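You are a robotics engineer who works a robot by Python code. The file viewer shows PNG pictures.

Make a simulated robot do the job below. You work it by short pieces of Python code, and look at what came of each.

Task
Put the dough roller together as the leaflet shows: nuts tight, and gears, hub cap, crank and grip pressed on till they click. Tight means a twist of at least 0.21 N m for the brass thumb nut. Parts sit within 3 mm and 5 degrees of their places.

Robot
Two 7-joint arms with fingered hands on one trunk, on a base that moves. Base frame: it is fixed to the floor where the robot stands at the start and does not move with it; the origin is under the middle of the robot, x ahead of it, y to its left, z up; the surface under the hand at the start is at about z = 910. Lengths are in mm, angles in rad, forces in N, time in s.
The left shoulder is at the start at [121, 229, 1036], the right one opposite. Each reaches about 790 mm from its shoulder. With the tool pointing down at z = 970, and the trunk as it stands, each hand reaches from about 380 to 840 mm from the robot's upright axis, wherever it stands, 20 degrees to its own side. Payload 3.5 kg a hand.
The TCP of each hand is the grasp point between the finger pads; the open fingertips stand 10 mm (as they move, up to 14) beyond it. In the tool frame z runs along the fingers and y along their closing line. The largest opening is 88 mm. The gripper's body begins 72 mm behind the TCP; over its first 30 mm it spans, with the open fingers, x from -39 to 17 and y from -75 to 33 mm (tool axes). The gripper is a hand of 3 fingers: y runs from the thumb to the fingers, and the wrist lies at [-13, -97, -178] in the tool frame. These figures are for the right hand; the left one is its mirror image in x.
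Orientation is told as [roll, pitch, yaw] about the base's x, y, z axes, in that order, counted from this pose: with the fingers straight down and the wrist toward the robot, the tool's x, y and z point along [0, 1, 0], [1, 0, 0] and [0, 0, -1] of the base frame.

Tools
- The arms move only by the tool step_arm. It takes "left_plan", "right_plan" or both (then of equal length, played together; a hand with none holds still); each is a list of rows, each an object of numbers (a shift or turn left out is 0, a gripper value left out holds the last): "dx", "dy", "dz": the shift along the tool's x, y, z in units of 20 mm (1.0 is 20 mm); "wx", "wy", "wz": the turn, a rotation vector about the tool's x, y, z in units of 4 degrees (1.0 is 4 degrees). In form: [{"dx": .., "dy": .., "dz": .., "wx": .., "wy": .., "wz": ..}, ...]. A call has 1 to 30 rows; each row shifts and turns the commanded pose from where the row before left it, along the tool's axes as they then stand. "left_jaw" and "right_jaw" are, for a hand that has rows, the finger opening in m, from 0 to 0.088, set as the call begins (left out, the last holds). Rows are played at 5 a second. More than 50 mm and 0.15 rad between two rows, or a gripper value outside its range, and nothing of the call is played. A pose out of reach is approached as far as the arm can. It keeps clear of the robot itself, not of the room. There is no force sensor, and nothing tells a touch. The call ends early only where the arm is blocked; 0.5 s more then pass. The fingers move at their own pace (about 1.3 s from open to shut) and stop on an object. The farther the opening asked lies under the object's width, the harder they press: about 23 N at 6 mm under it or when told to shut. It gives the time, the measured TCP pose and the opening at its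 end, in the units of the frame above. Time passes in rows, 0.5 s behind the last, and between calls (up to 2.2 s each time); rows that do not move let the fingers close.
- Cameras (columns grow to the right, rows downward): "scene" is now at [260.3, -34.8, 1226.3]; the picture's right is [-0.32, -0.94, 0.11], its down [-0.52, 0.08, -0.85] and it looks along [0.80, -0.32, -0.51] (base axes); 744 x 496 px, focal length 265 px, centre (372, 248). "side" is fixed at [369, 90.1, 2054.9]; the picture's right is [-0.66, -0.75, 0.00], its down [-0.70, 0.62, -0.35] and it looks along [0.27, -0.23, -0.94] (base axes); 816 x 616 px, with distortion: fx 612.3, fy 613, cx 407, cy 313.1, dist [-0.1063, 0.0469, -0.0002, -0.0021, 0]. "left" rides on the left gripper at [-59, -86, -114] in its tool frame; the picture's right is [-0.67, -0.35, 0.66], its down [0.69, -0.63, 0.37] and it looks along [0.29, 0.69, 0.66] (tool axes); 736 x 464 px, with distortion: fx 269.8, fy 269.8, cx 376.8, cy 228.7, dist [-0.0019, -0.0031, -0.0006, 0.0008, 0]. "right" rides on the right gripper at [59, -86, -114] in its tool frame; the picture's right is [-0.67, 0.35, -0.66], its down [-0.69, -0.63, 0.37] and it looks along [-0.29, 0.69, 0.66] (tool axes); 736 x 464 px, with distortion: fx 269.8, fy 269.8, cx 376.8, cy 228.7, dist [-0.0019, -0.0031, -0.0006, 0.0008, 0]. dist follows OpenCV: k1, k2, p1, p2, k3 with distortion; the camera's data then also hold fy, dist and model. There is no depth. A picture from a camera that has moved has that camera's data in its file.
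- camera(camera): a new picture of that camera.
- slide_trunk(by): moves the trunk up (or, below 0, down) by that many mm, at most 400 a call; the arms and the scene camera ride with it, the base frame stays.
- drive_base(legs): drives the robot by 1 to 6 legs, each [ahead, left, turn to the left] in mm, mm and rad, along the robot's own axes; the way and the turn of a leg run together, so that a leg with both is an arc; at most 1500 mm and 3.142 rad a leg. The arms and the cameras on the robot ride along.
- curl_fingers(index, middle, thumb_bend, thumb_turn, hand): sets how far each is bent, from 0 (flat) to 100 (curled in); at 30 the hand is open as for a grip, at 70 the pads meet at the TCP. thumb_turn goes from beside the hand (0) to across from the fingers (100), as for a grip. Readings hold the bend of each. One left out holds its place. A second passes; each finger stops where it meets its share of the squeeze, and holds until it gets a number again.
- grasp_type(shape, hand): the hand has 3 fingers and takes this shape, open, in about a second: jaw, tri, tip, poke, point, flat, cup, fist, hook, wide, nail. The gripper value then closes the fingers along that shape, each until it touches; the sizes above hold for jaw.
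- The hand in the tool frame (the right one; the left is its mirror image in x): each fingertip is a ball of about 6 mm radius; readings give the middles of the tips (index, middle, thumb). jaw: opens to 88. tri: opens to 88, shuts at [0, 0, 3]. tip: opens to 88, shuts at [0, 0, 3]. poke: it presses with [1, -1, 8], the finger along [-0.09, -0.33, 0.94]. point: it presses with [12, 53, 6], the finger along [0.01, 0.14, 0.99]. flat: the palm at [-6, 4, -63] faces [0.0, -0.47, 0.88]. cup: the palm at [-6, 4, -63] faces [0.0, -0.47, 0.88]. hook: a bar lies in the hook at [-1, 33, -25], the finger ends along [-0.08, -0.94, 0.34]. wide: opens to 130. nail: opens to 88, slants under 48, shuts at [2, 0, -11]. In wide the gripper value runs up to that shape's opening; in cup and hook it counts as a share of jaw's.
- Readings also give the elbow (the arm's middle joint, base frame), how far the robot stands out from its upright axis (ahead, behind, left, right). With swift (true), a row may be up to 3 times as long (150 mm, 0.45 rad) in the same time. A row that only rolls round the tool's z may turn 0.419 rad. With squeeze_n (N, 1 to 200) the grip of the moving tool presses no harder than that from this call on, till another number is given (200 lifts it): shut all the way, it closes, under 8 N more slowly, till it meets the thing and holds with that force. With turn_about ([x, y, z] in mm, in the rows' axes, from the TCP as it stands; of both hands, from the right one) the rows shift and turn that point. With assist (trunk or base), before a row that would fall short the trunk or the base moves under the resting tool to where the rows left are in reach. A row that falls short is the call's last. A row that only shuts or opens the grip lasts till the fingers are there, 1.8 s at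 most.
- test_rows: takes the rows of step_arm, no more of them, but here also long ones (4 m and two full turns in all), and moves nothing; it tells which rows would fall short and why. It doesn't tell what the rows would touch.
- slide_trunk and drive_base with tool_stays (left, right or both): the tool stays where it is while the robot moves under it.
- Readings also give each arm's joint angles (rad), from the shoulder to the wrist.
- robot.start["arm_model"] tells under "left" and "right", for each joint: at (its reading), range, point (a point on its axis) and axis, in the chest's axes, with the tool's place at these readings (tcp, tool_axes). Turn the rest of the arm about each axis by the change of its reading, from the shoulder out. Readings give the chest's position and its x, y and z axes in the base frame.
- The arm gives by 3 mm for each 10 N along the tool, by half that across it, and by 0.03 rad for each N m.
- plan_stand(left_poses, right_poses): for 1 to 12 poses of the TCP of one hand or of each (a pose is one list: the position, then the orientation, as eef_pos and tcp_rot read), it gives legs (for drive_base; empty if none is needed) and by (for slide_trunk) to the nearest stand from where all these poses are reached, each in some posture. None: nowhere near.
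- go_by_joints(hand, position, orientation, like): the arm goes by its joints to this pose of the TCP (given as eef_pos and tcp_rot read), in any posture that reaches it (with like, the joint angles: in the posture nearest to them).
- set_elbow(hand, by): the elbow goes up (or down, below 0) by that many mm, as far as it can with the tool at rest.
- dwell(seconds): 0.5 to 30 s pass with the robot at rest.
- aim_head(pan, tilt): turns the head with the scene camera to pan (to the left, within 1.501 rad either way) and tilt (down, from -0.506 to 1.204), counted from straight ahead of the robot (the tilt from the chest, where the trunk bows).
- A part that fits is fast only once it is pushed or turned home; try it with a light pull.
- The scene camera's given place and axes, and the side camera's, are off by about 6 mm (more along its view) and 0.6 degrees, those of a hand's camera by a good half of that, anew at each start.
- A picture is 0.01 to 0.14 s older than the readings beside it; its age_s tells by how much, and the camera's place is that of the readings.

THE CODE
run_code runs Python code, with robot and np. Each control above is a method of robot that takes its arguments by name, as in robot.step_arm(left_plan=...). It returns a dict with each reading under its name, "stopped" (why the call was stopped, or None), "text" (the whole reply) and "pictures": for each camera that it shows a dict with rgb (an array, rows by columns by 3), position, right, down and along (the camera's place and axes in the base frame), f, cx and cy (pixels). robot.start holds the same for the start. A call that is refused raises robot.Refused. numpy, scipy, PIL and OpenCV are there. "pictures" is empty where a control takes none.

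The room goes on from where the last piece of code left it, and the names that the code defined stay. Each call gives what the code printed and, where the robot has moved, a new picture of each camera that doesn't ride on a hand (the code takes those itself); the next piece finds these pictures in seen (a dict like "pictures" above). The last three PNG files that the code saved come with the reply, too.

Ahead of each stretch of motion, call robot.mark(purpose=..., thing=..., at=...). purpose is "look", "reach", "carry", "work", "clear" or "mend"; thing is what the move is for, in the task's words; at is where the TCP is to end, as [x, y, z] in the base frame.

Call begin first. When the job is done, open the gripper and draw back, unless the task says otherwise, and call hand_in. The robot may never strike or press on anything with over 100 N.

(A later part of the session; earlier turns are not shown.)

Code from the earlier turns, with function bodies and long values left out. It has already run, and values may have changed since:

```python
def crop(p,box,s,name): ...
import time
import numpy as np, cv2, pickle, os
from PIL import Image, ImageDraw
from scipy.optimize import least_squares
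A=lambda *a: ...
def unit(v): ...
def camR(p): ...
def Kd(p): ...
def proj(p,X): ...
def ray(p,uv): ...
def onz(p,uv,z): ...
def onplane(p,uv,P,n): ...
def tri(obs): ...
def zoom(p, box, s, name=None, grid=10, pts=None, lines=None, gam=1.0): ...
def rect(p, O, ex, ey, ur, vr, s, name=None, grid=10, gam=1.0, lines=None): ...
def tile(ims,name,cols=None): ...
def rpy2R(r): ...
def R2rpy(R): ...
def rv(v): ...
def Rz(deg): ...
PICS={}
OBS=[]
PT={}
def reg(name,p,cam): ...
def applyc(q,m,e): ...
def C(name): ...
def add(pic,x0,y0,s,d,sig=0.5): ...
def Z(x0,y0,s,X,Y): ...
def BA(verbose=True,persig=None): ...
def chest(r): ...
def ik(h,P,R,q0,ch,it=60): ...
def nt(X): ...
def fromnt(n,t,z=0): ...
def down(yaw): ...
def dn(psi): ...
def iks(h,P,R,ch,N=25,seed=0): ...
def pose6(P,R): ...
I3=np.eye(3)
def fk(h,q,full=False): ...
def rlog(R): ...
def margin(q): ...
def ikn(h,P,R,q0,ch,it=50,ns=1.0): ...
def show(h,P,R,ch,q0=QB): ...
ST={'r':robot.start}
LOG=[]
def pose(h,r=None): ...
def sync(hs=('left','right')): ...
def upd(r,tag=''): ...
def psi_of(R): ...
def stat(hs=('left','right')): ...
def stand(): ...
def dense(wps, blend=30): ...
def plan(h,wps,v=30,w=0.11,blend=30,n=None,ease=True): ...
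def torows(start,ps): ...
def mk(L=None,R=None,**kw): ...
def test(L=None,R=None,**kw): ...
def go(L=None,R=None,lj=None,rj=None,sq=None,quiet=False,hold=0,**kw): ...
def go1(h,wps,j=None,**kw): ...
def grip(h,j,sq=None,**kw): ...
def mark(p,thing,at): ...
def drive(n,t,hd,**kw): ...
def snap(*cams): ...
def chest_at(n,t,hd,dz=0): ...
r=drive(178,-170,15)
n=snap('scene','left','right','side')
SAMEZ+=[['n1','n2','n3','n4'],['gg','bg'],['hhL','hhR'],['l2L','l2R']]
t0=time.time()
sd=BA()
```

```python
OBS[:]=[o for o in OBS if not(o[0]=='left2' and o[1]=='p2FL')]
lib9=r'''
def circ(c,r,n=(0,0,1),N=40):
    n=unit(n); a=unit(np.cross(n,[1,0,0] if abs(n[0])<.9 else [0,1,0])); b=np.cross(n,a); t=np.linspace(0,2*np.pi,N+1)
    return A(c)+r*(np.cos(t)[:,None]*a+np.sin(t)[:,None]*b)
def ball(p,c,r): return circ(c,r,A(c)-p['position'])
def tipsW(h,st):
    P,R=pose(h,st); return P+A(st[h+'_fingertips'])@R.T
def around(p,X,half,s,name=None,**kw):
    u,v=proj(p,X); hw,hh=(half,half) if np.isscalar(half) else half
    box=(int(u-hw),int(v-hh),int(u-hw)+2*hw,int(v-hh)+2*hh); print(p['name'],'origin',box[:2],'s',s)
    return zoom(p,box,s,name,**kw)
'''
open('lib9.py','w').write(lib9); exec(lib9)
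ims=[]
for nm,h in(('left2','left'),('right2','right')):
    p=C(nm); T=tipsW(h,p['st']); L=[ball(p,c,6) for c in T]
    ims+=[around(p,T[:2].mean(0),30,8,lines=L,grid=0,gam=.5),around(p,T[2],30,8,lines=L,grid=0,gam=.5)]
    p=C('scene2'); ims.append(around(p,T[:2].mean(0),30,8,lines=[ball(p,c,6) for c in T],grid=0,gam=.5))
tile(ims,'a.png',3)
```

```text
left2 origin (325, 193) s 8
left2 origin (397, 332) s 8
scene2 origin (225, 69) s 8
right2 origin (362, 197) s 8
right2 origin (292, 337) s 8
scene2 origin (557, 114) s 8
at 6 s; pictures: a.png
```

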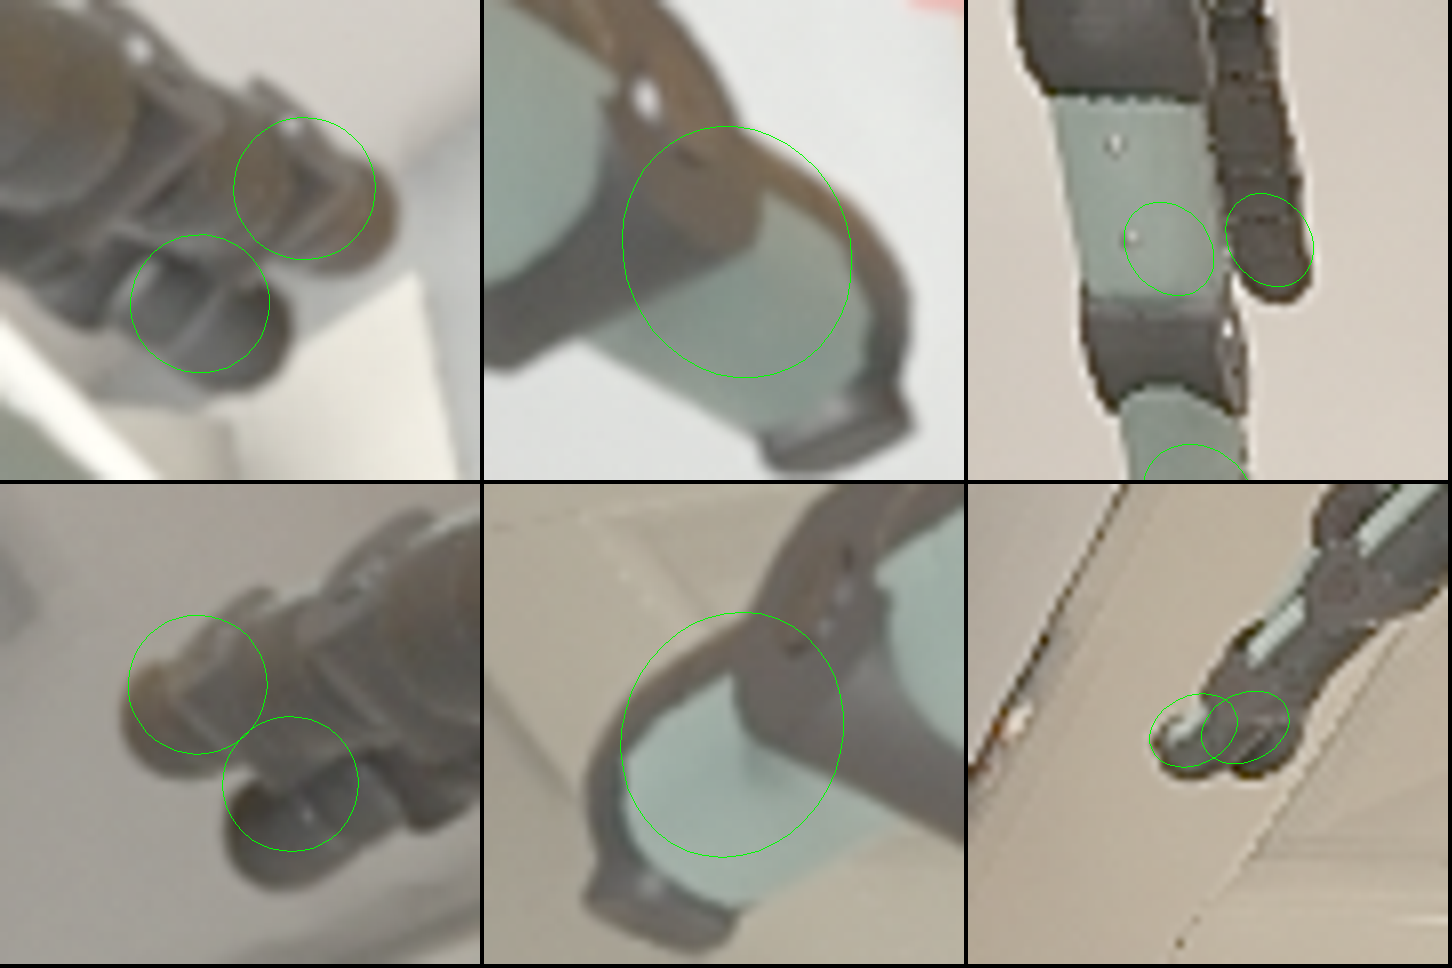

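```python
lib10=r'''
from scipy.ndimage import map_coordinates
def Seg(a,b,ns=None,N=None,m=.08):
    a,b=A(a),A(b); N=N or max(3,int(np.linalg.norm(b-a)/3+.3)); return ('s',a,b,ns,N,m)
def Box(lo,hi,skip=(),N=None):
    out=[]; B=[A(lo),A(hi)]
    for k in range(3):
        i,j=[q for q in range(3) if q!=k]
        for si in(0,1):
            for sj in(0,1):
                if (k,si,sj) in skip: continue
                a=np.zeros(3);a[i]=B[si][i];a[j]=B[sj][j];b=a.copy();a[k]=B[0][k];b[k]=B[1][k]
                out.append(Seg(a,b,[I3[i]*(2*si-1),I3[j]*(2*sj-1)],N=N or 14))
    return out
def Cyl(a,b,r,N=12): return ('y',A(a),A(b),r,N)
def Cir(c,r,n,mode='cap',N=24): return ('c',A(c),r,unit(n),mode,N)   # cap: rim of an end face with outward normal n; hole: only if face is seen; all
def samples(prims,P,R,cam):
    c=R.T@(cam-P); X=[];T=[];V=[]
    for q in prims:
        if q[0]=='s':
            _,a,b,ns,N,m=q; x=a+(b-a)*np.linspace(m,1-m,N)[:,None]; X.append(x); T.append(np.tile(unit(b-a),(N,1)))
            V.append(np.full(N,ns is None or any(unit(c-(a+b)/2)@A(n)>0.03 for n in ns)))
        elif q[0]=='y':
            _,a,b,r,N=q; d=unit(b-a); w=c-a; w=w-d*(w@d); D=np.linalg.norm(w); w/=D; s=np.cross(d,w); k=min(r/D,.99)
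            for sg in(1,-1):
                X.append(a+(b-a)*np.linspace(.05,.95,N)[:,None]+r*(k*w+sg*np.sqrt(1-k*k)*s)); T.append(np.tile(d,(N,1))); V.append(np.ones(N,bool))
        else:
            _,cc,r,n,mode,N=q; a=unit(np.cross(n,[1,0,0] if abs(n[0])<.9 else [0,1,0])); b=np.cross(n,a); t=np.arange(N)*2*np.pi/N
            rad=np.cos(t)[:,None]*a+np.sin(t)[:,None]*b; x=cc+r*rad; X.append(x); T.append(np.cross(n,rad)); f=unit(c-cc)@n>0.05; side=((c-x)*rad).sum(1)>0
            V.append({'cap':side|f,'hole':np.full(N,f),'all':np.ones(N,bool),'near':side,'far':~side&f}[mode])
    return np.vstack(X)@R.T+P,np.vstack(T)@R.T,np.concatenate(V)
def search(p,uv,nn,rng,thr,chan=None):
    im=p.get('_f'); im=p['rgb'].astype(np.float32) if chan is None else chan(p['rgb'].astype(np.float32))[...,None]
    s=np.arange(-rng-1,rng+1.01,.25); tt=np.stack([-nn[:,1],nn[:,0]],1); pr=0
    for o in(-1,0,1):
        q=uv[:,None]+s[None,:,None]*nn[:,None]+o*tt[:,None]
        pr=pr+np.stack([map_coordinates(im[...,c],[q[...,1],q[...,0]],order=1,mode='nearest') for c in range(im.shape[2])],-1)/3
    g=np.linalg.norm(pr[:,6:]-pr[:,:-6],axis=-1)/1.5; s=s[3:-3]
    pk=np.zeros_like(g,bool); pk[:,1:-1]=(g[:,1:-1]>=g[:,:-2])&(g[:,1:-1]>g[:,2:])
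    sc=np.where(pk,np.sqrt(g)*np.exp(-(s/rng)**2),0); i=sc.argmax(1); ar=np.arange(len(i)); gm=g[ar,i]
    W=np.clip(g-.6*gm[:,None],0,None)*(np.abs(s[None]-s[i][:,None])<=1.3); d=(W*s).sum(1)/np.maximum(W.sum(1),1e-9)
    H,Wd=im.shape[:2]; ok=(sc.max(1)>0)&(gm>thr)&(uv[:,0]>2)&(uv[:,0]<Wd-3)&(uv[:,1]>2)&(uv[:,1]<H-3)
    return d,ok
def handmask(p,X):
    # True where a sample is probably hidden by a hand (rough capsules)
    hid=np.zeros(len(X),bool); c=p['position']
    for h in('left','right'):
        P,R=pose(h,p['st']); T=A(p['st'][h+'_fingertips']); m=A(1 if h=='right' else -1,1,1)
        caps=[(T[2]+A(0,0,1),T[2]*A(1,.8,0)+A(0,-10,-35),10.5),(T[2]*A(1,.8,0)+A(0,-10,-35),A(-3,-30,-80)*m,16),(T[0]+A(0,0,1),T[0]*A(1,.75,0)+A(0,17,-40),8.5),(T[1]+A(0,0,1),T[1]*A(1,.75,0)+A(0,17,-40),8.5),
              (T[0]*A(1,.75,0)+A(0,17,-40),A(3,15,-75)*m,12),(T[1]*A(1,.75,0)+A(0,17,-40),A(-14,15,-75)*m,12),(A(-10,-10,-85)*m,A(-13,-50,-125)*m,34),(A(-13,-70,-145)*m,A(-13,-105,-190)*m,48)]
        D=X-c; Ln=np.linalg.norm(D,axis=1); D=D/Ln[:,None]
        for a,b,r in caps:
            for u in np.linspace(0,1,7):
                o=P+R@(a+(b-a)*u)-c; s=D@o; hid|=((o@o-s*s)<r*r)&(s>0)&(s<Ln+r*.5)
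    return hid
def efit(fn,x0,sig,pics,rngs=(5,3,2,1.5),thr=8,chan=None,masks=None,name=None,sc=4,pad=12,gam=.8,hm=True,verbose=True,extra=None):
    # fn(x,p)->[(prims,P,R),...]; sig: prior sigma (0 = fixed)
    x0=A(x0); x=x0.copy(); sig=A(sig); fr=sig>0; ps=[C(n) if isinstance(n,str) else n for n in pics]
    def S_(x,p):
        o=[samples(*m,p['position']) for m in fn(x,p)]; return [np.concatenate([q[i] for q in o]) for i in range(3)]
    for rng in rngs:
        M=[]
        for p in ps:
            X,T,V=S_(x,p); uv=proj(p,X); t=proj(p,X+.2*T)-uv; t/=np.linalg.norm(t,axis=1)[:,None]+1e-12; nn=np.stack([t[:,1],-t[:,0]],1)
            d,ok=search(p,uv,nn,rng,thr,chan)
            if hm: V=V&~handmask(p,X)
            if masks: V=V&masks(p,X,uv)
            M.append((ok&V,uv+d[:,None]*nn,nn,V))
        def f(y):
            xx=x.copy(); xx[fr]=y; r=[]
            for p,(ok,m,nn,V) in zip(ps,M):
                e=((proj(p,S_(xx,p)[0][ok])-m[ok])*nn[ok]).sum(1); c=max(.35,rng/4); r.append(np.sign(e)*c*np.sqrt(np.log1p((e/c)**2))/.5)
            r.append((y-x0[fr])/sig[fr])
            if extra: r.append(np.atleast_1d(extra(xx)))
            return np.concatenate(r)
        s=least_squares(f,x[fr],diff_step=None,x_scale=1.0,max_nfev=25); x[fr]=s.x
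    sd=np.zeros(len(x)); sd[fr]=np.sqrt(np.diag(np.linalg.pinv(s.jac.T@s.jac))); ims=[]; info=''
    for p,(ok,m,nn,V) in zip(ps,M):
        X=S_(x,p)[0]; uv=proj(p,X); e=((uv-m)*nn).sum(1); inl=ok&(np.abs(e)<.7); info+=' %s %d/%d %.2f'%(p['name'],inl.sum(),V.sum(),np.sqrt((e[inl]**2).mean()) if inl.any() else 0)
        if name and V.any():
            H,W=p['rgb'].shape[:2]; u=np.clip(uv[V],0,[W,H]); b=np.r_[u.min(0)-pad,u.max(0)+pad].round().astype(int); k=min(sc*2.5,sc*170/max(b[2]-b[0],b[3]-b[1]))
            im=zoom(p,b,k,grid=0,gam=gam); dr=ImageDraw.Draw(im)
            for q,g in zip(uv[V],inl[V]):
                a_,b_=(q-b[:2]+.5)*k; dr.rectangle([a_-1,b_-1,a_+.5,b_+.5],fill=(0,255,0) if g else (255,0,255))
            dr.text((2,2),'%s o=(%d,%d) s=%.2f'%(p['name'],b[0],b[1],k),fill=(255,255,0)); ims.append(im)
    if name and ims: tile(ims,name,2 if len(ims) in(2,4) and sc>=4 else 3)
    if verbose: print('fit',x.round(2),'sd',sd.round(2),info)
    return x
def flat(x): return fromnt(*x[:3]),Rz(x[3]-21.4)     # part frame: x along n, y along t at angle 0
def six(x): return fromnt(*x[:3]),Rz(x[3]-21.4)@rv(np.radians([x[4],x[5],0]))
def trayM(w=100,l=120,h=15): return [q for q in Box((-l/2,-w/2,0),(l/2,w/2,h)) if abs((q[2]-q[1])[2])<1]
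def plateM(th=17,L=111,H=70,hr=4.3):
    # x: thickness (slots on -x), y: length, origin at bottom middle
    o=Box((-th/2,-L/2,0),(th/2,L/2,H),skip=[(1,0,1),(1,1,1)])
    for sx in(-1,1):
        for a,b in((-L/2,-36),(-30,-21),(-8,8),(21,30),(36,L/2)): o.append(Seg((sx*th/2,a,H),(sx*th/2,b,H),[(sx,0,0),(0,0,1)],N=4))
    return o+[Cir((0,s*44,H),hr,(0,0,1),'hole',12) for s in(-1,1)]
'''
open('lib10.py','w').write(lib10); exec(lib10)
BA(False)
xt=efit(lambda x,p:[(trayM(x[4],x[5],x[6]),*flat(x))],[854,-314,916,-5.5,100,120,15],[5,5,.3,3,3,3,3],['left2','right2','scene2','side0'],name='a.png',sc=3,chan=lambda f:(f[...,0]+f[...,1])/2*0+f[...,1]-2*f[...,2]+.0*f[...,0])
xp1=efit(lambda x,p:[(plateM(*x[4:8]),*flat(x))],[638.1,-2.3,916,-20.6,17,111,70,4.3],[3,3,.3,3,1,1,1,1],['left2','left0','right0','scene2','side0'],name='b.png',sc=3)
```

```text
fit [ 852.78 -314.47  915.47   -4.67   95.34  114.28   18.26] sd [0.21 0.1  0.24 0.14 0.17 0.31 0.29]  left2 64/84 0.29 right2 82/84 0.25 scene2 57/84 0.38 side0 83/84 0.31
fit [637.71  -2.39 916.13 -20.56  17.65 111.51  69.8    4.16] sd [0.06 0.04 0.18 0.07 0.11 0.1  0.2  0.07]  left2 139/162 0.21 left0 132/134 0.19 right0 160/162 0.20 scene2 148/162 0.17 side0 159/162 0.22
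at 6 s; pictures: a.png, b.png
```

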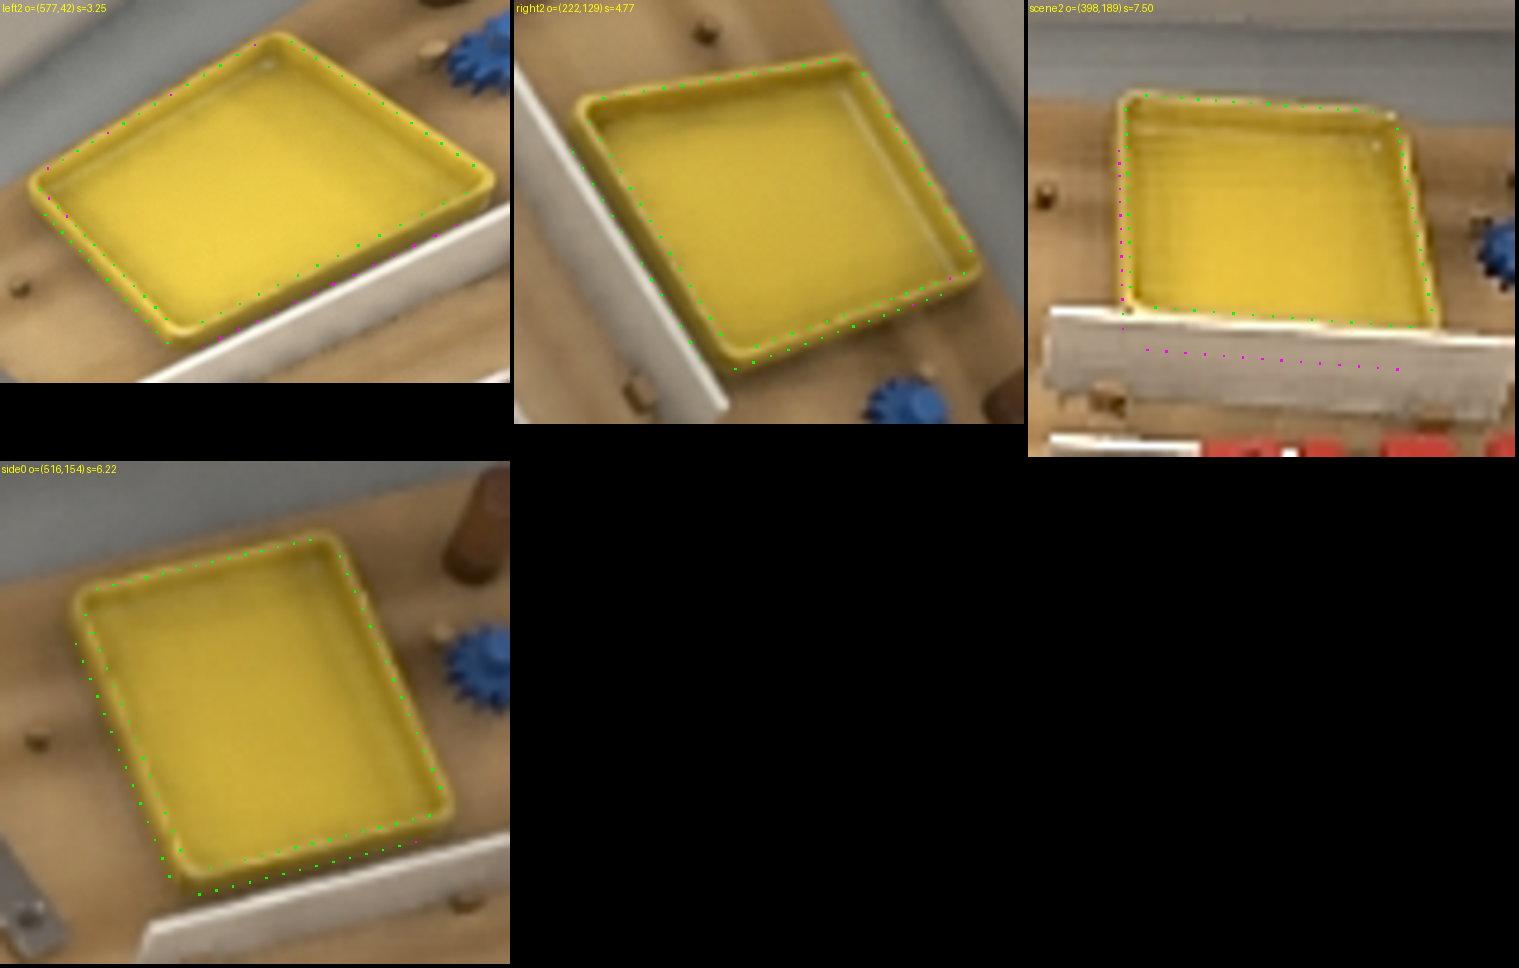

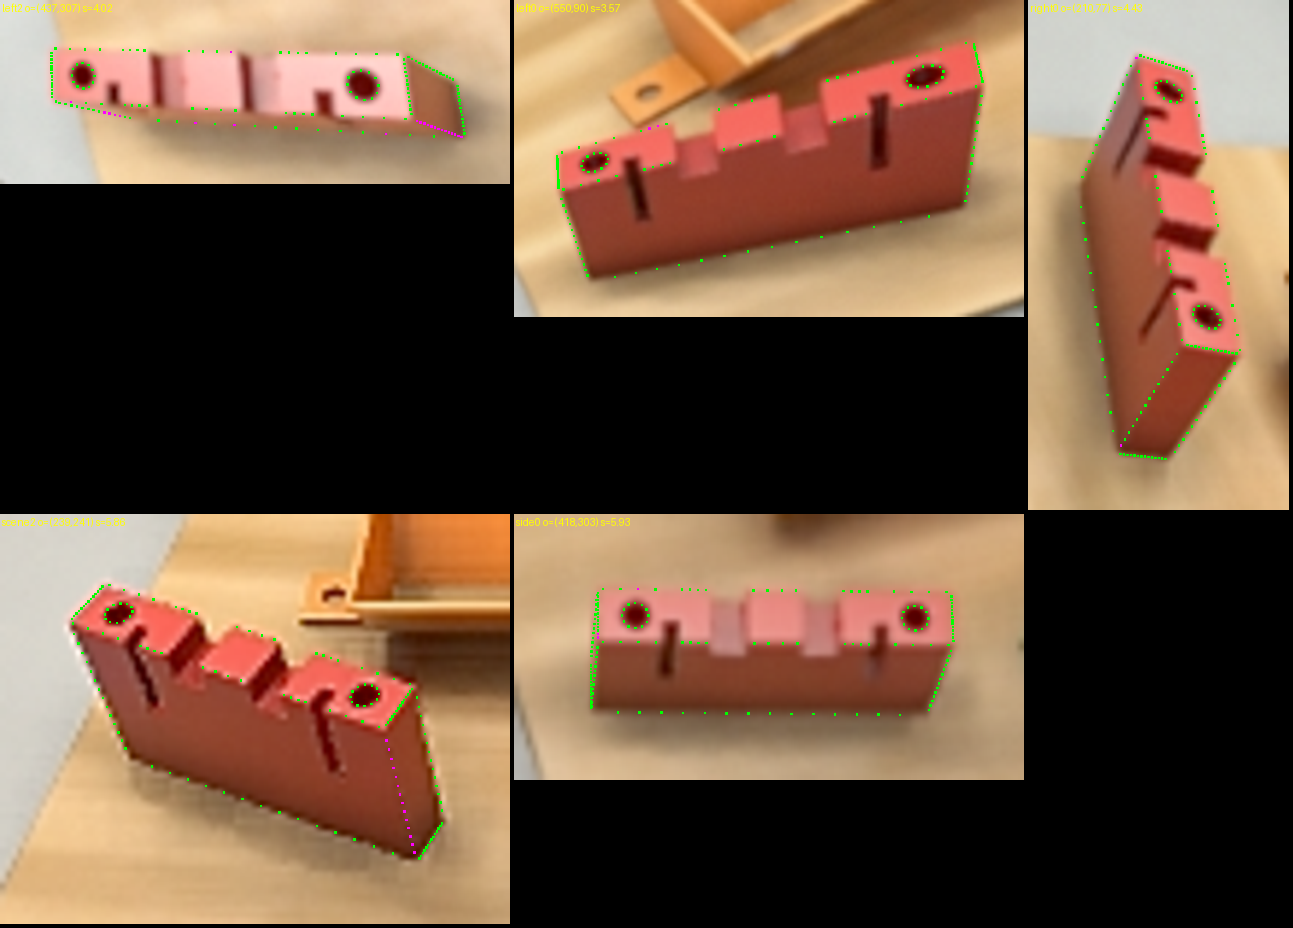

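```python
sync(); stat()
WR=[(fromnt(800,-360,1110),dn(70)),(fromnt(852.8,-314.5,990),dn(85.3))]
WL=[(fromnt(630,5,1120),dn(-10)),(fromnt(637.7,-2.4,1025),dn(-20.6))]
test(L=WL,R=WR,blend=80)
ch=chest(ST['r']); print(show('right',*WR[-1],ch)); print(show('right',fromnt(852.8,-314.5,930),dn(85.3),ch)); print(show('left',*WL[-1],ch))
```

```text
l t6 nt [ 624.   -38.9 1247.9] psi 14.8 z [-0.01  0.   -1.  ] err [0. 0. 0.] rot [0. 0. 0.] w 87.6 q [ 2.4  0.9 -1.5  1.7  2.3 -1.8  1.9] el [ 367.  188. 1380.]
r t6 nt [ 647.3 -478.4 1195.3] psi 14.9 z [-0.01  0.   -1.  ] err [0. 0. 0.] rot [0. 0. 0.] w 87.5 q [-0.3  1.7  1.1  1.9  2.3 -1.9  1.1] el [ 376. -668. 1215.]
test 15 rows: every row is in reach
left fingertips at the last pose, as now bent (base frame): [[624.0, -268.0, 1025.0], [635.0, -258.0, 1024.0], [554.0, -198.0, 1025.0]]
right fingertips at the last pose, as now bent (base frame): [[695.0, -555.0, 991.0], [708.0, -561.0, 990.0], [656.0, -646.0, 992.0]]
ok m0.25 q=[ 1.5  1.1 -1.2  0.9  2.6 -1.5 -0.7] el=[ 584. -502. 1161.]
ok m0.28 q=[ 1.4  1.  -1.2  0.9  2.6 -1.4 -0.8] el=[ 585. -499. 1133.]
ok m0.52 q=[ 1.8  1.  -1.5  2.   1.6 -1.1  1.2] el=[ 392.  279. 1242.]
at 6 s; pictures: scene, side
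```

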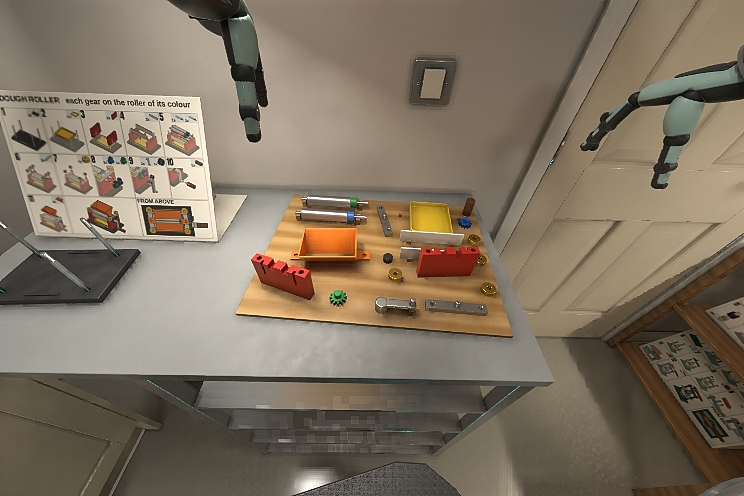

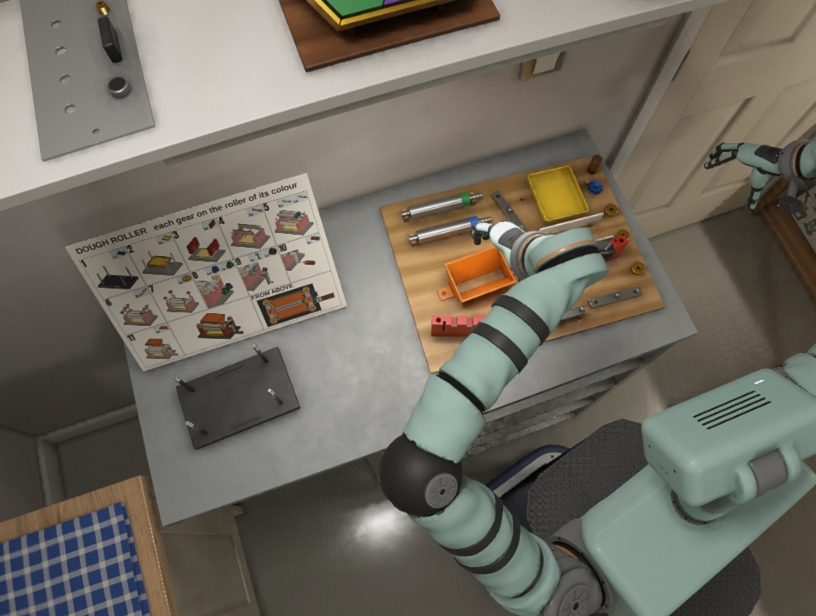

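```python
mark('reach','tray',fromnt(852.8,-314.5,930))
upd(robot.grasp_type(shape='wide',hand='right'))
r=go(L=WL,R=WR,blend=80,lj=42,rj=111,v=28)
print(r['text']); print(r['pictures'].keys())
n=snap('left','right','scene','side')
tile([zoom(C(n[0]),(0,0,736,464),1.1,grid=0),zoom(C(n[1]),(0,0,736,464),1.1,grid=0)],'a.png')
```

```text
l t12 nt [ 635.7    0.4 1026.3] psi -20.3 z [-0. -0. -1.] err [-2.   2.8  1.3] rot [-0.09  0.09  0.29] w 41.8 q [ 1.7  1.  -1.3  2.   1.6 -1.2  1.2] el [ 392.  287. 1221.]
r t12 nt [ 850.3 -314.2  993.1] psi 85.1 z [ 0. -0. -1.] err [-2.5  0.3  3.1] rot [-0.18 -0.04 -0.19] w 111.0 q [ 1.2  0.9 -0.3  1.   2.2 -2.  -0.4] el [ 587. -478. 1087.]
t: 11.9
left_eef_pos: [592.0, -231.6, 1026.3]
left_tcp_rot: [-0.002, 0.001, -0.728]
left_gripper_width: 41.8
left_shape: jaw
left_bend: [51.0, 51.0, 50.0, 100.0]
left_fingertips: [[-4.2, 27.3, 3.1], [8.5, 27.0, 3.3], [0.4, -28.4, 2.1]]
left_joint angles: [1.737, 1.023, -1.332, 2.021, 1.616, -1.239, 1.241]
left_elbow: [470.1, 124.2, 1220.6]
right_eef_pos: [677.0, -602.8, 993.1]
right_tcp_rot: [-0.001, 0.003, 1.112]
right_gripper_width: 111.0
right_shape: wide
right_bend: [22.0, 22.0, 0.0, 100.0]
right_fingertips: [[5.6, 61.1, -4.8], [-9.2, 61.2, -3.9], [-0.7, -62.9, -4.8]]
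right_joint angles: [1.183, 0.852, -0.312, 0.972, 2.15, -2.002, -0.36]
right_elbow: [372.0, -658.7, 1086.7]
left joints allow a turn about the tool's z of: [1.745, -2.094]
right joints allow a turn about the tool's z of: [2.618, -0.349]
trunk travel left (down, up): [-221.0, 233.0]
robot x, y, heading: [97.7, -224.3, -0.116]
stands out: [657.0, 256.0, 452.0, 478.0]
chest position: [116.8, -224.5, 1145.2]
chest axes: [[0.9824, -0.1145, -0.1479], [0.1158, 0.9933, 0.0006], [0.1468, -0.0177, 0.989]]
head pan, tilt: [-0.25, 0.648]
dict_keys([])
['left3', 'right3', 'scene3', 'side3']
at 12 s; pictures: scene, side, a.png
```

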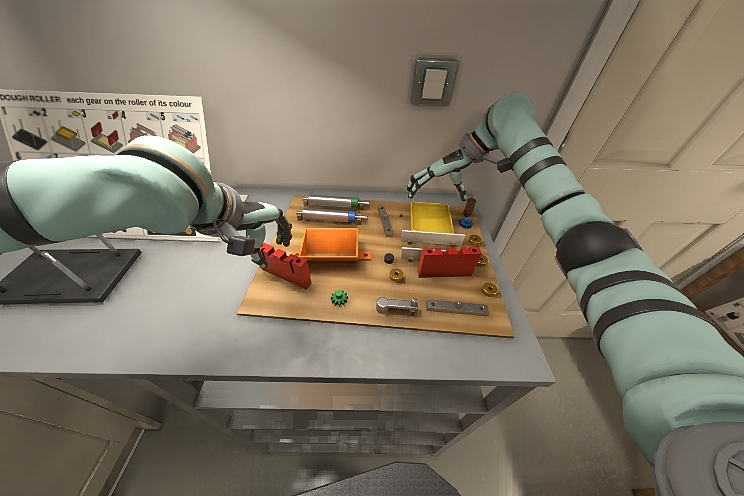

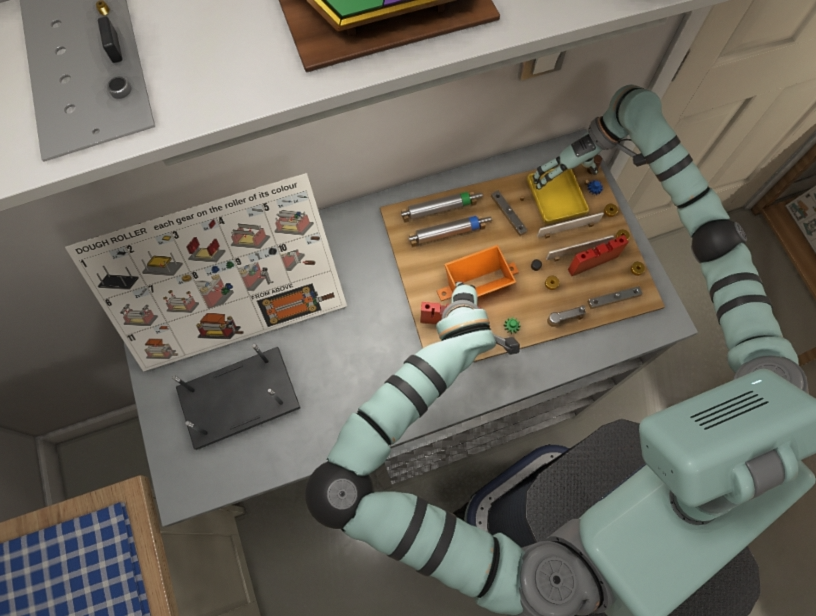

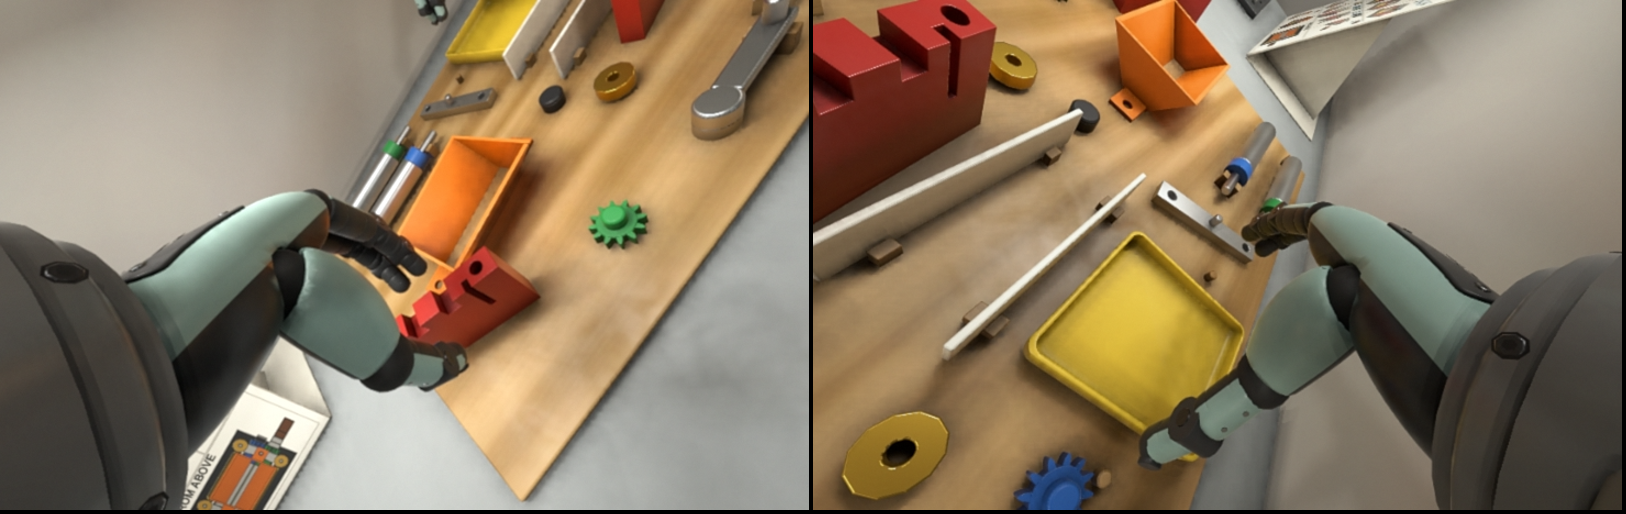

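```python
def wire(prims,P,R): return [A([q[1],q[2]])@R.T+P if q[0]=='s' else circ(q[1],q[2],q[3])@R.T+P for q in prims if q[0] in 'sc']
L=wire(plateM(18,112,70),*flat(xp1)); c=flat(xp1)[0]+A(0,0,35)
tile([around(C('scene3'),c,55,6,lines=L,grid=0),around(C('side3'),c,55,6,lines=L,grid=0),around(C('left3'),c,110,3,lines=L,grid=0),around(C('side2'),c,55,6,lines=L,grid=0)],'a.png',2)
for t,s in LOG[-6:]: print(t,s['t'],s['left_eef_pos'],s['left_tcp_rot'],s['right_eef_pos'],s['chest position'])
```

```text
scene3 origin (229, 221) s 6
side3 origin (405, 271) s 6
left3 origin (336, 185) s 3
side2 origin (405, 271) s 6
 2.4 [467.2, 18.0, 1247.3] [0.001, 0.002, -0.001] [378.9, -415.3, 1195.9] [16.9, -2.1, 1145.0]
 3.6 [467.0, 17.7, 1248.5] [0.001, 0.0, -0.001] [378.2, -414.6, 1197.6] [16.7, -2.1, 1145.0]
drive 5.9 [566.8, -263.9, 1247.9] [0.005, 0.004, -0.115] [428.1, -681.6, 1195.3] [115.6, -229.0, 1144.8]
 6.8 [565.9, -259.9, 1250.0] [0.002, 0.003, -0.115] [426.0, -678.7, 1195.2] [116.0, -226.5, 1142.8]
go 11.9 [592.0, -231.6, 1026.3] [-0.002, 0.001, -0.728] [677.0, -602.8, 993.1] [116.8, -224.5, 1145.2]
at 12 s; pictures: a.png
```

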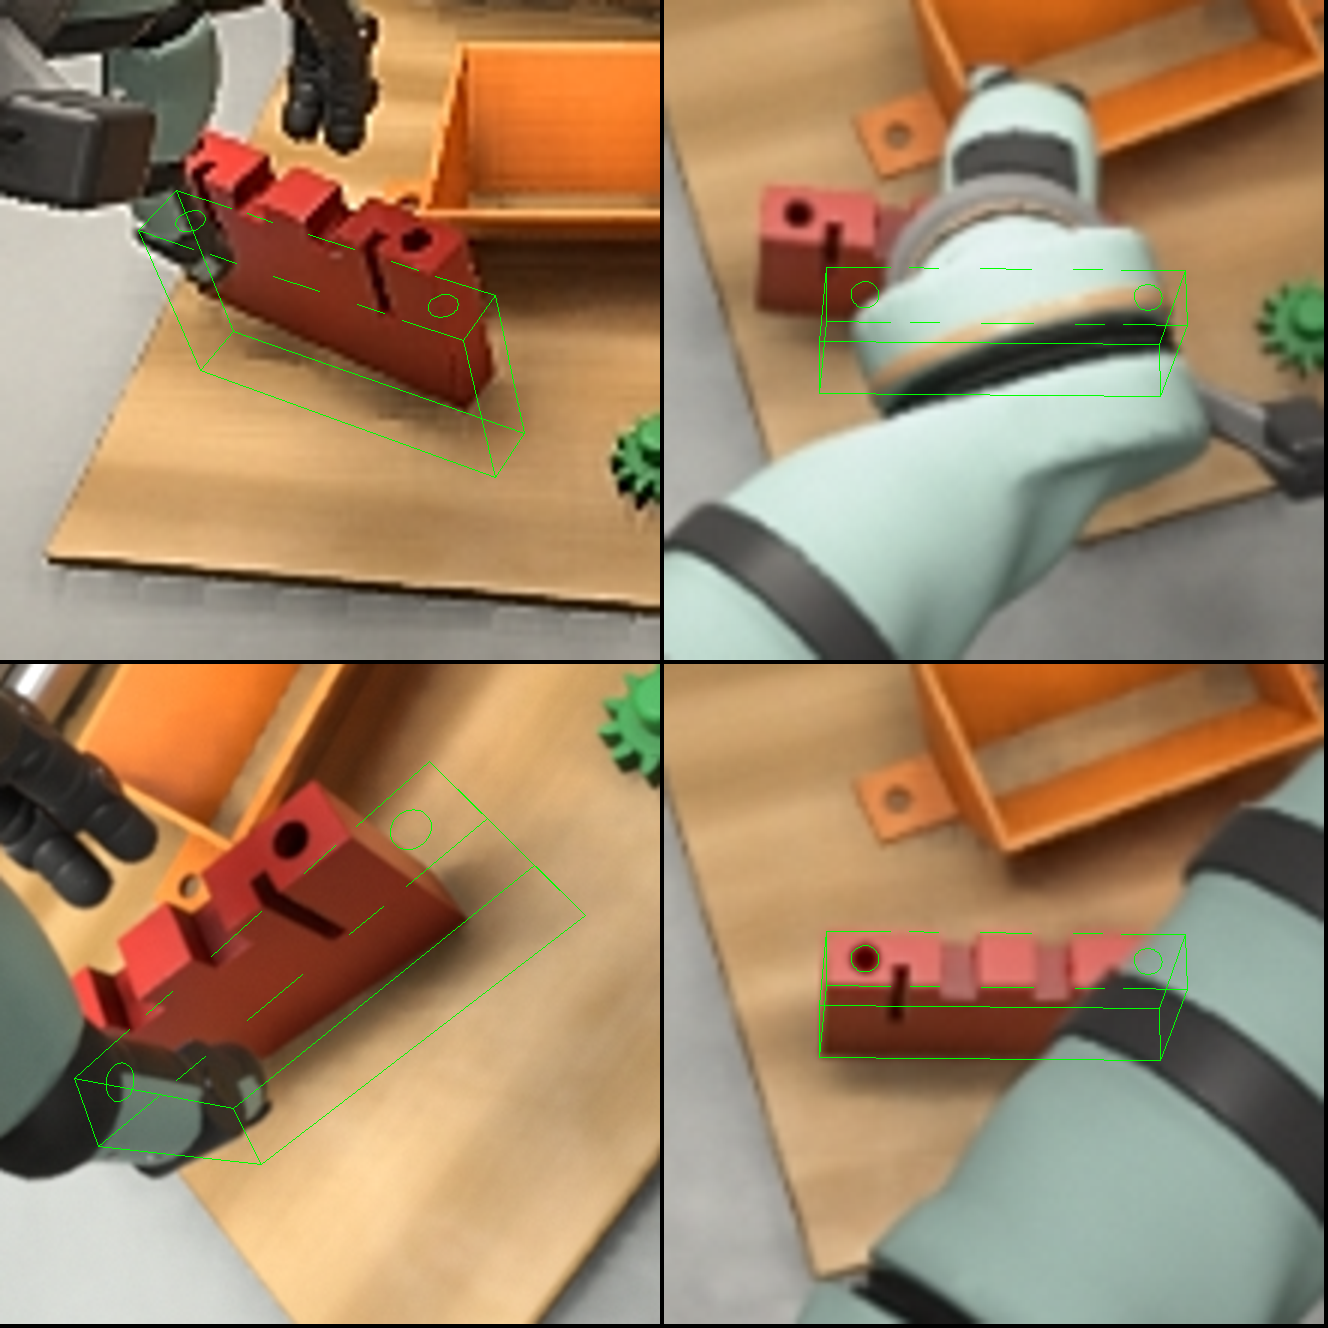

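```python
r=robot.camera(camera='right'); print(r.keys(), r['text'][:700]); 
for nm in('left2','right2','scene2'): PICS[nm]['sig']=A(1.5,1.5,1.5,3,3,3)
def lab(p,box,s,name=None,keys=None,gam=.85):
    im=zoom(p,box,s,grid=0,gam=gam); d=ImageDraw.Draw(im)
    for k in (keys or PT):
        if k not in PT: continue
        u,v=(proj(p,PT[k])-A(box[:2])+.5)*s
        if 0<u<im.width and 0<v<im.height and (PT[k]-p['position'])@p['along']>0: d.rectangle([u-1,v-1,u+1,v+1],fill=(0,255,0)); d.text((u+8,v+6),k,fill=(0,255,255))
    if name: im.save(name)
    return im
KS=[k for k in PT if not k.startswith('p1')]
lab(C('right3'),(0,0,470,464),3.3,'a.png',KS); lab(C('left3'),(350,0,736,464),3.3,'b.png',KS)
```

```text
dict_keys(['stopped', 'text', 'taken', 'pictures']) taken
at 12 s; pictures: a.png, b.png
```

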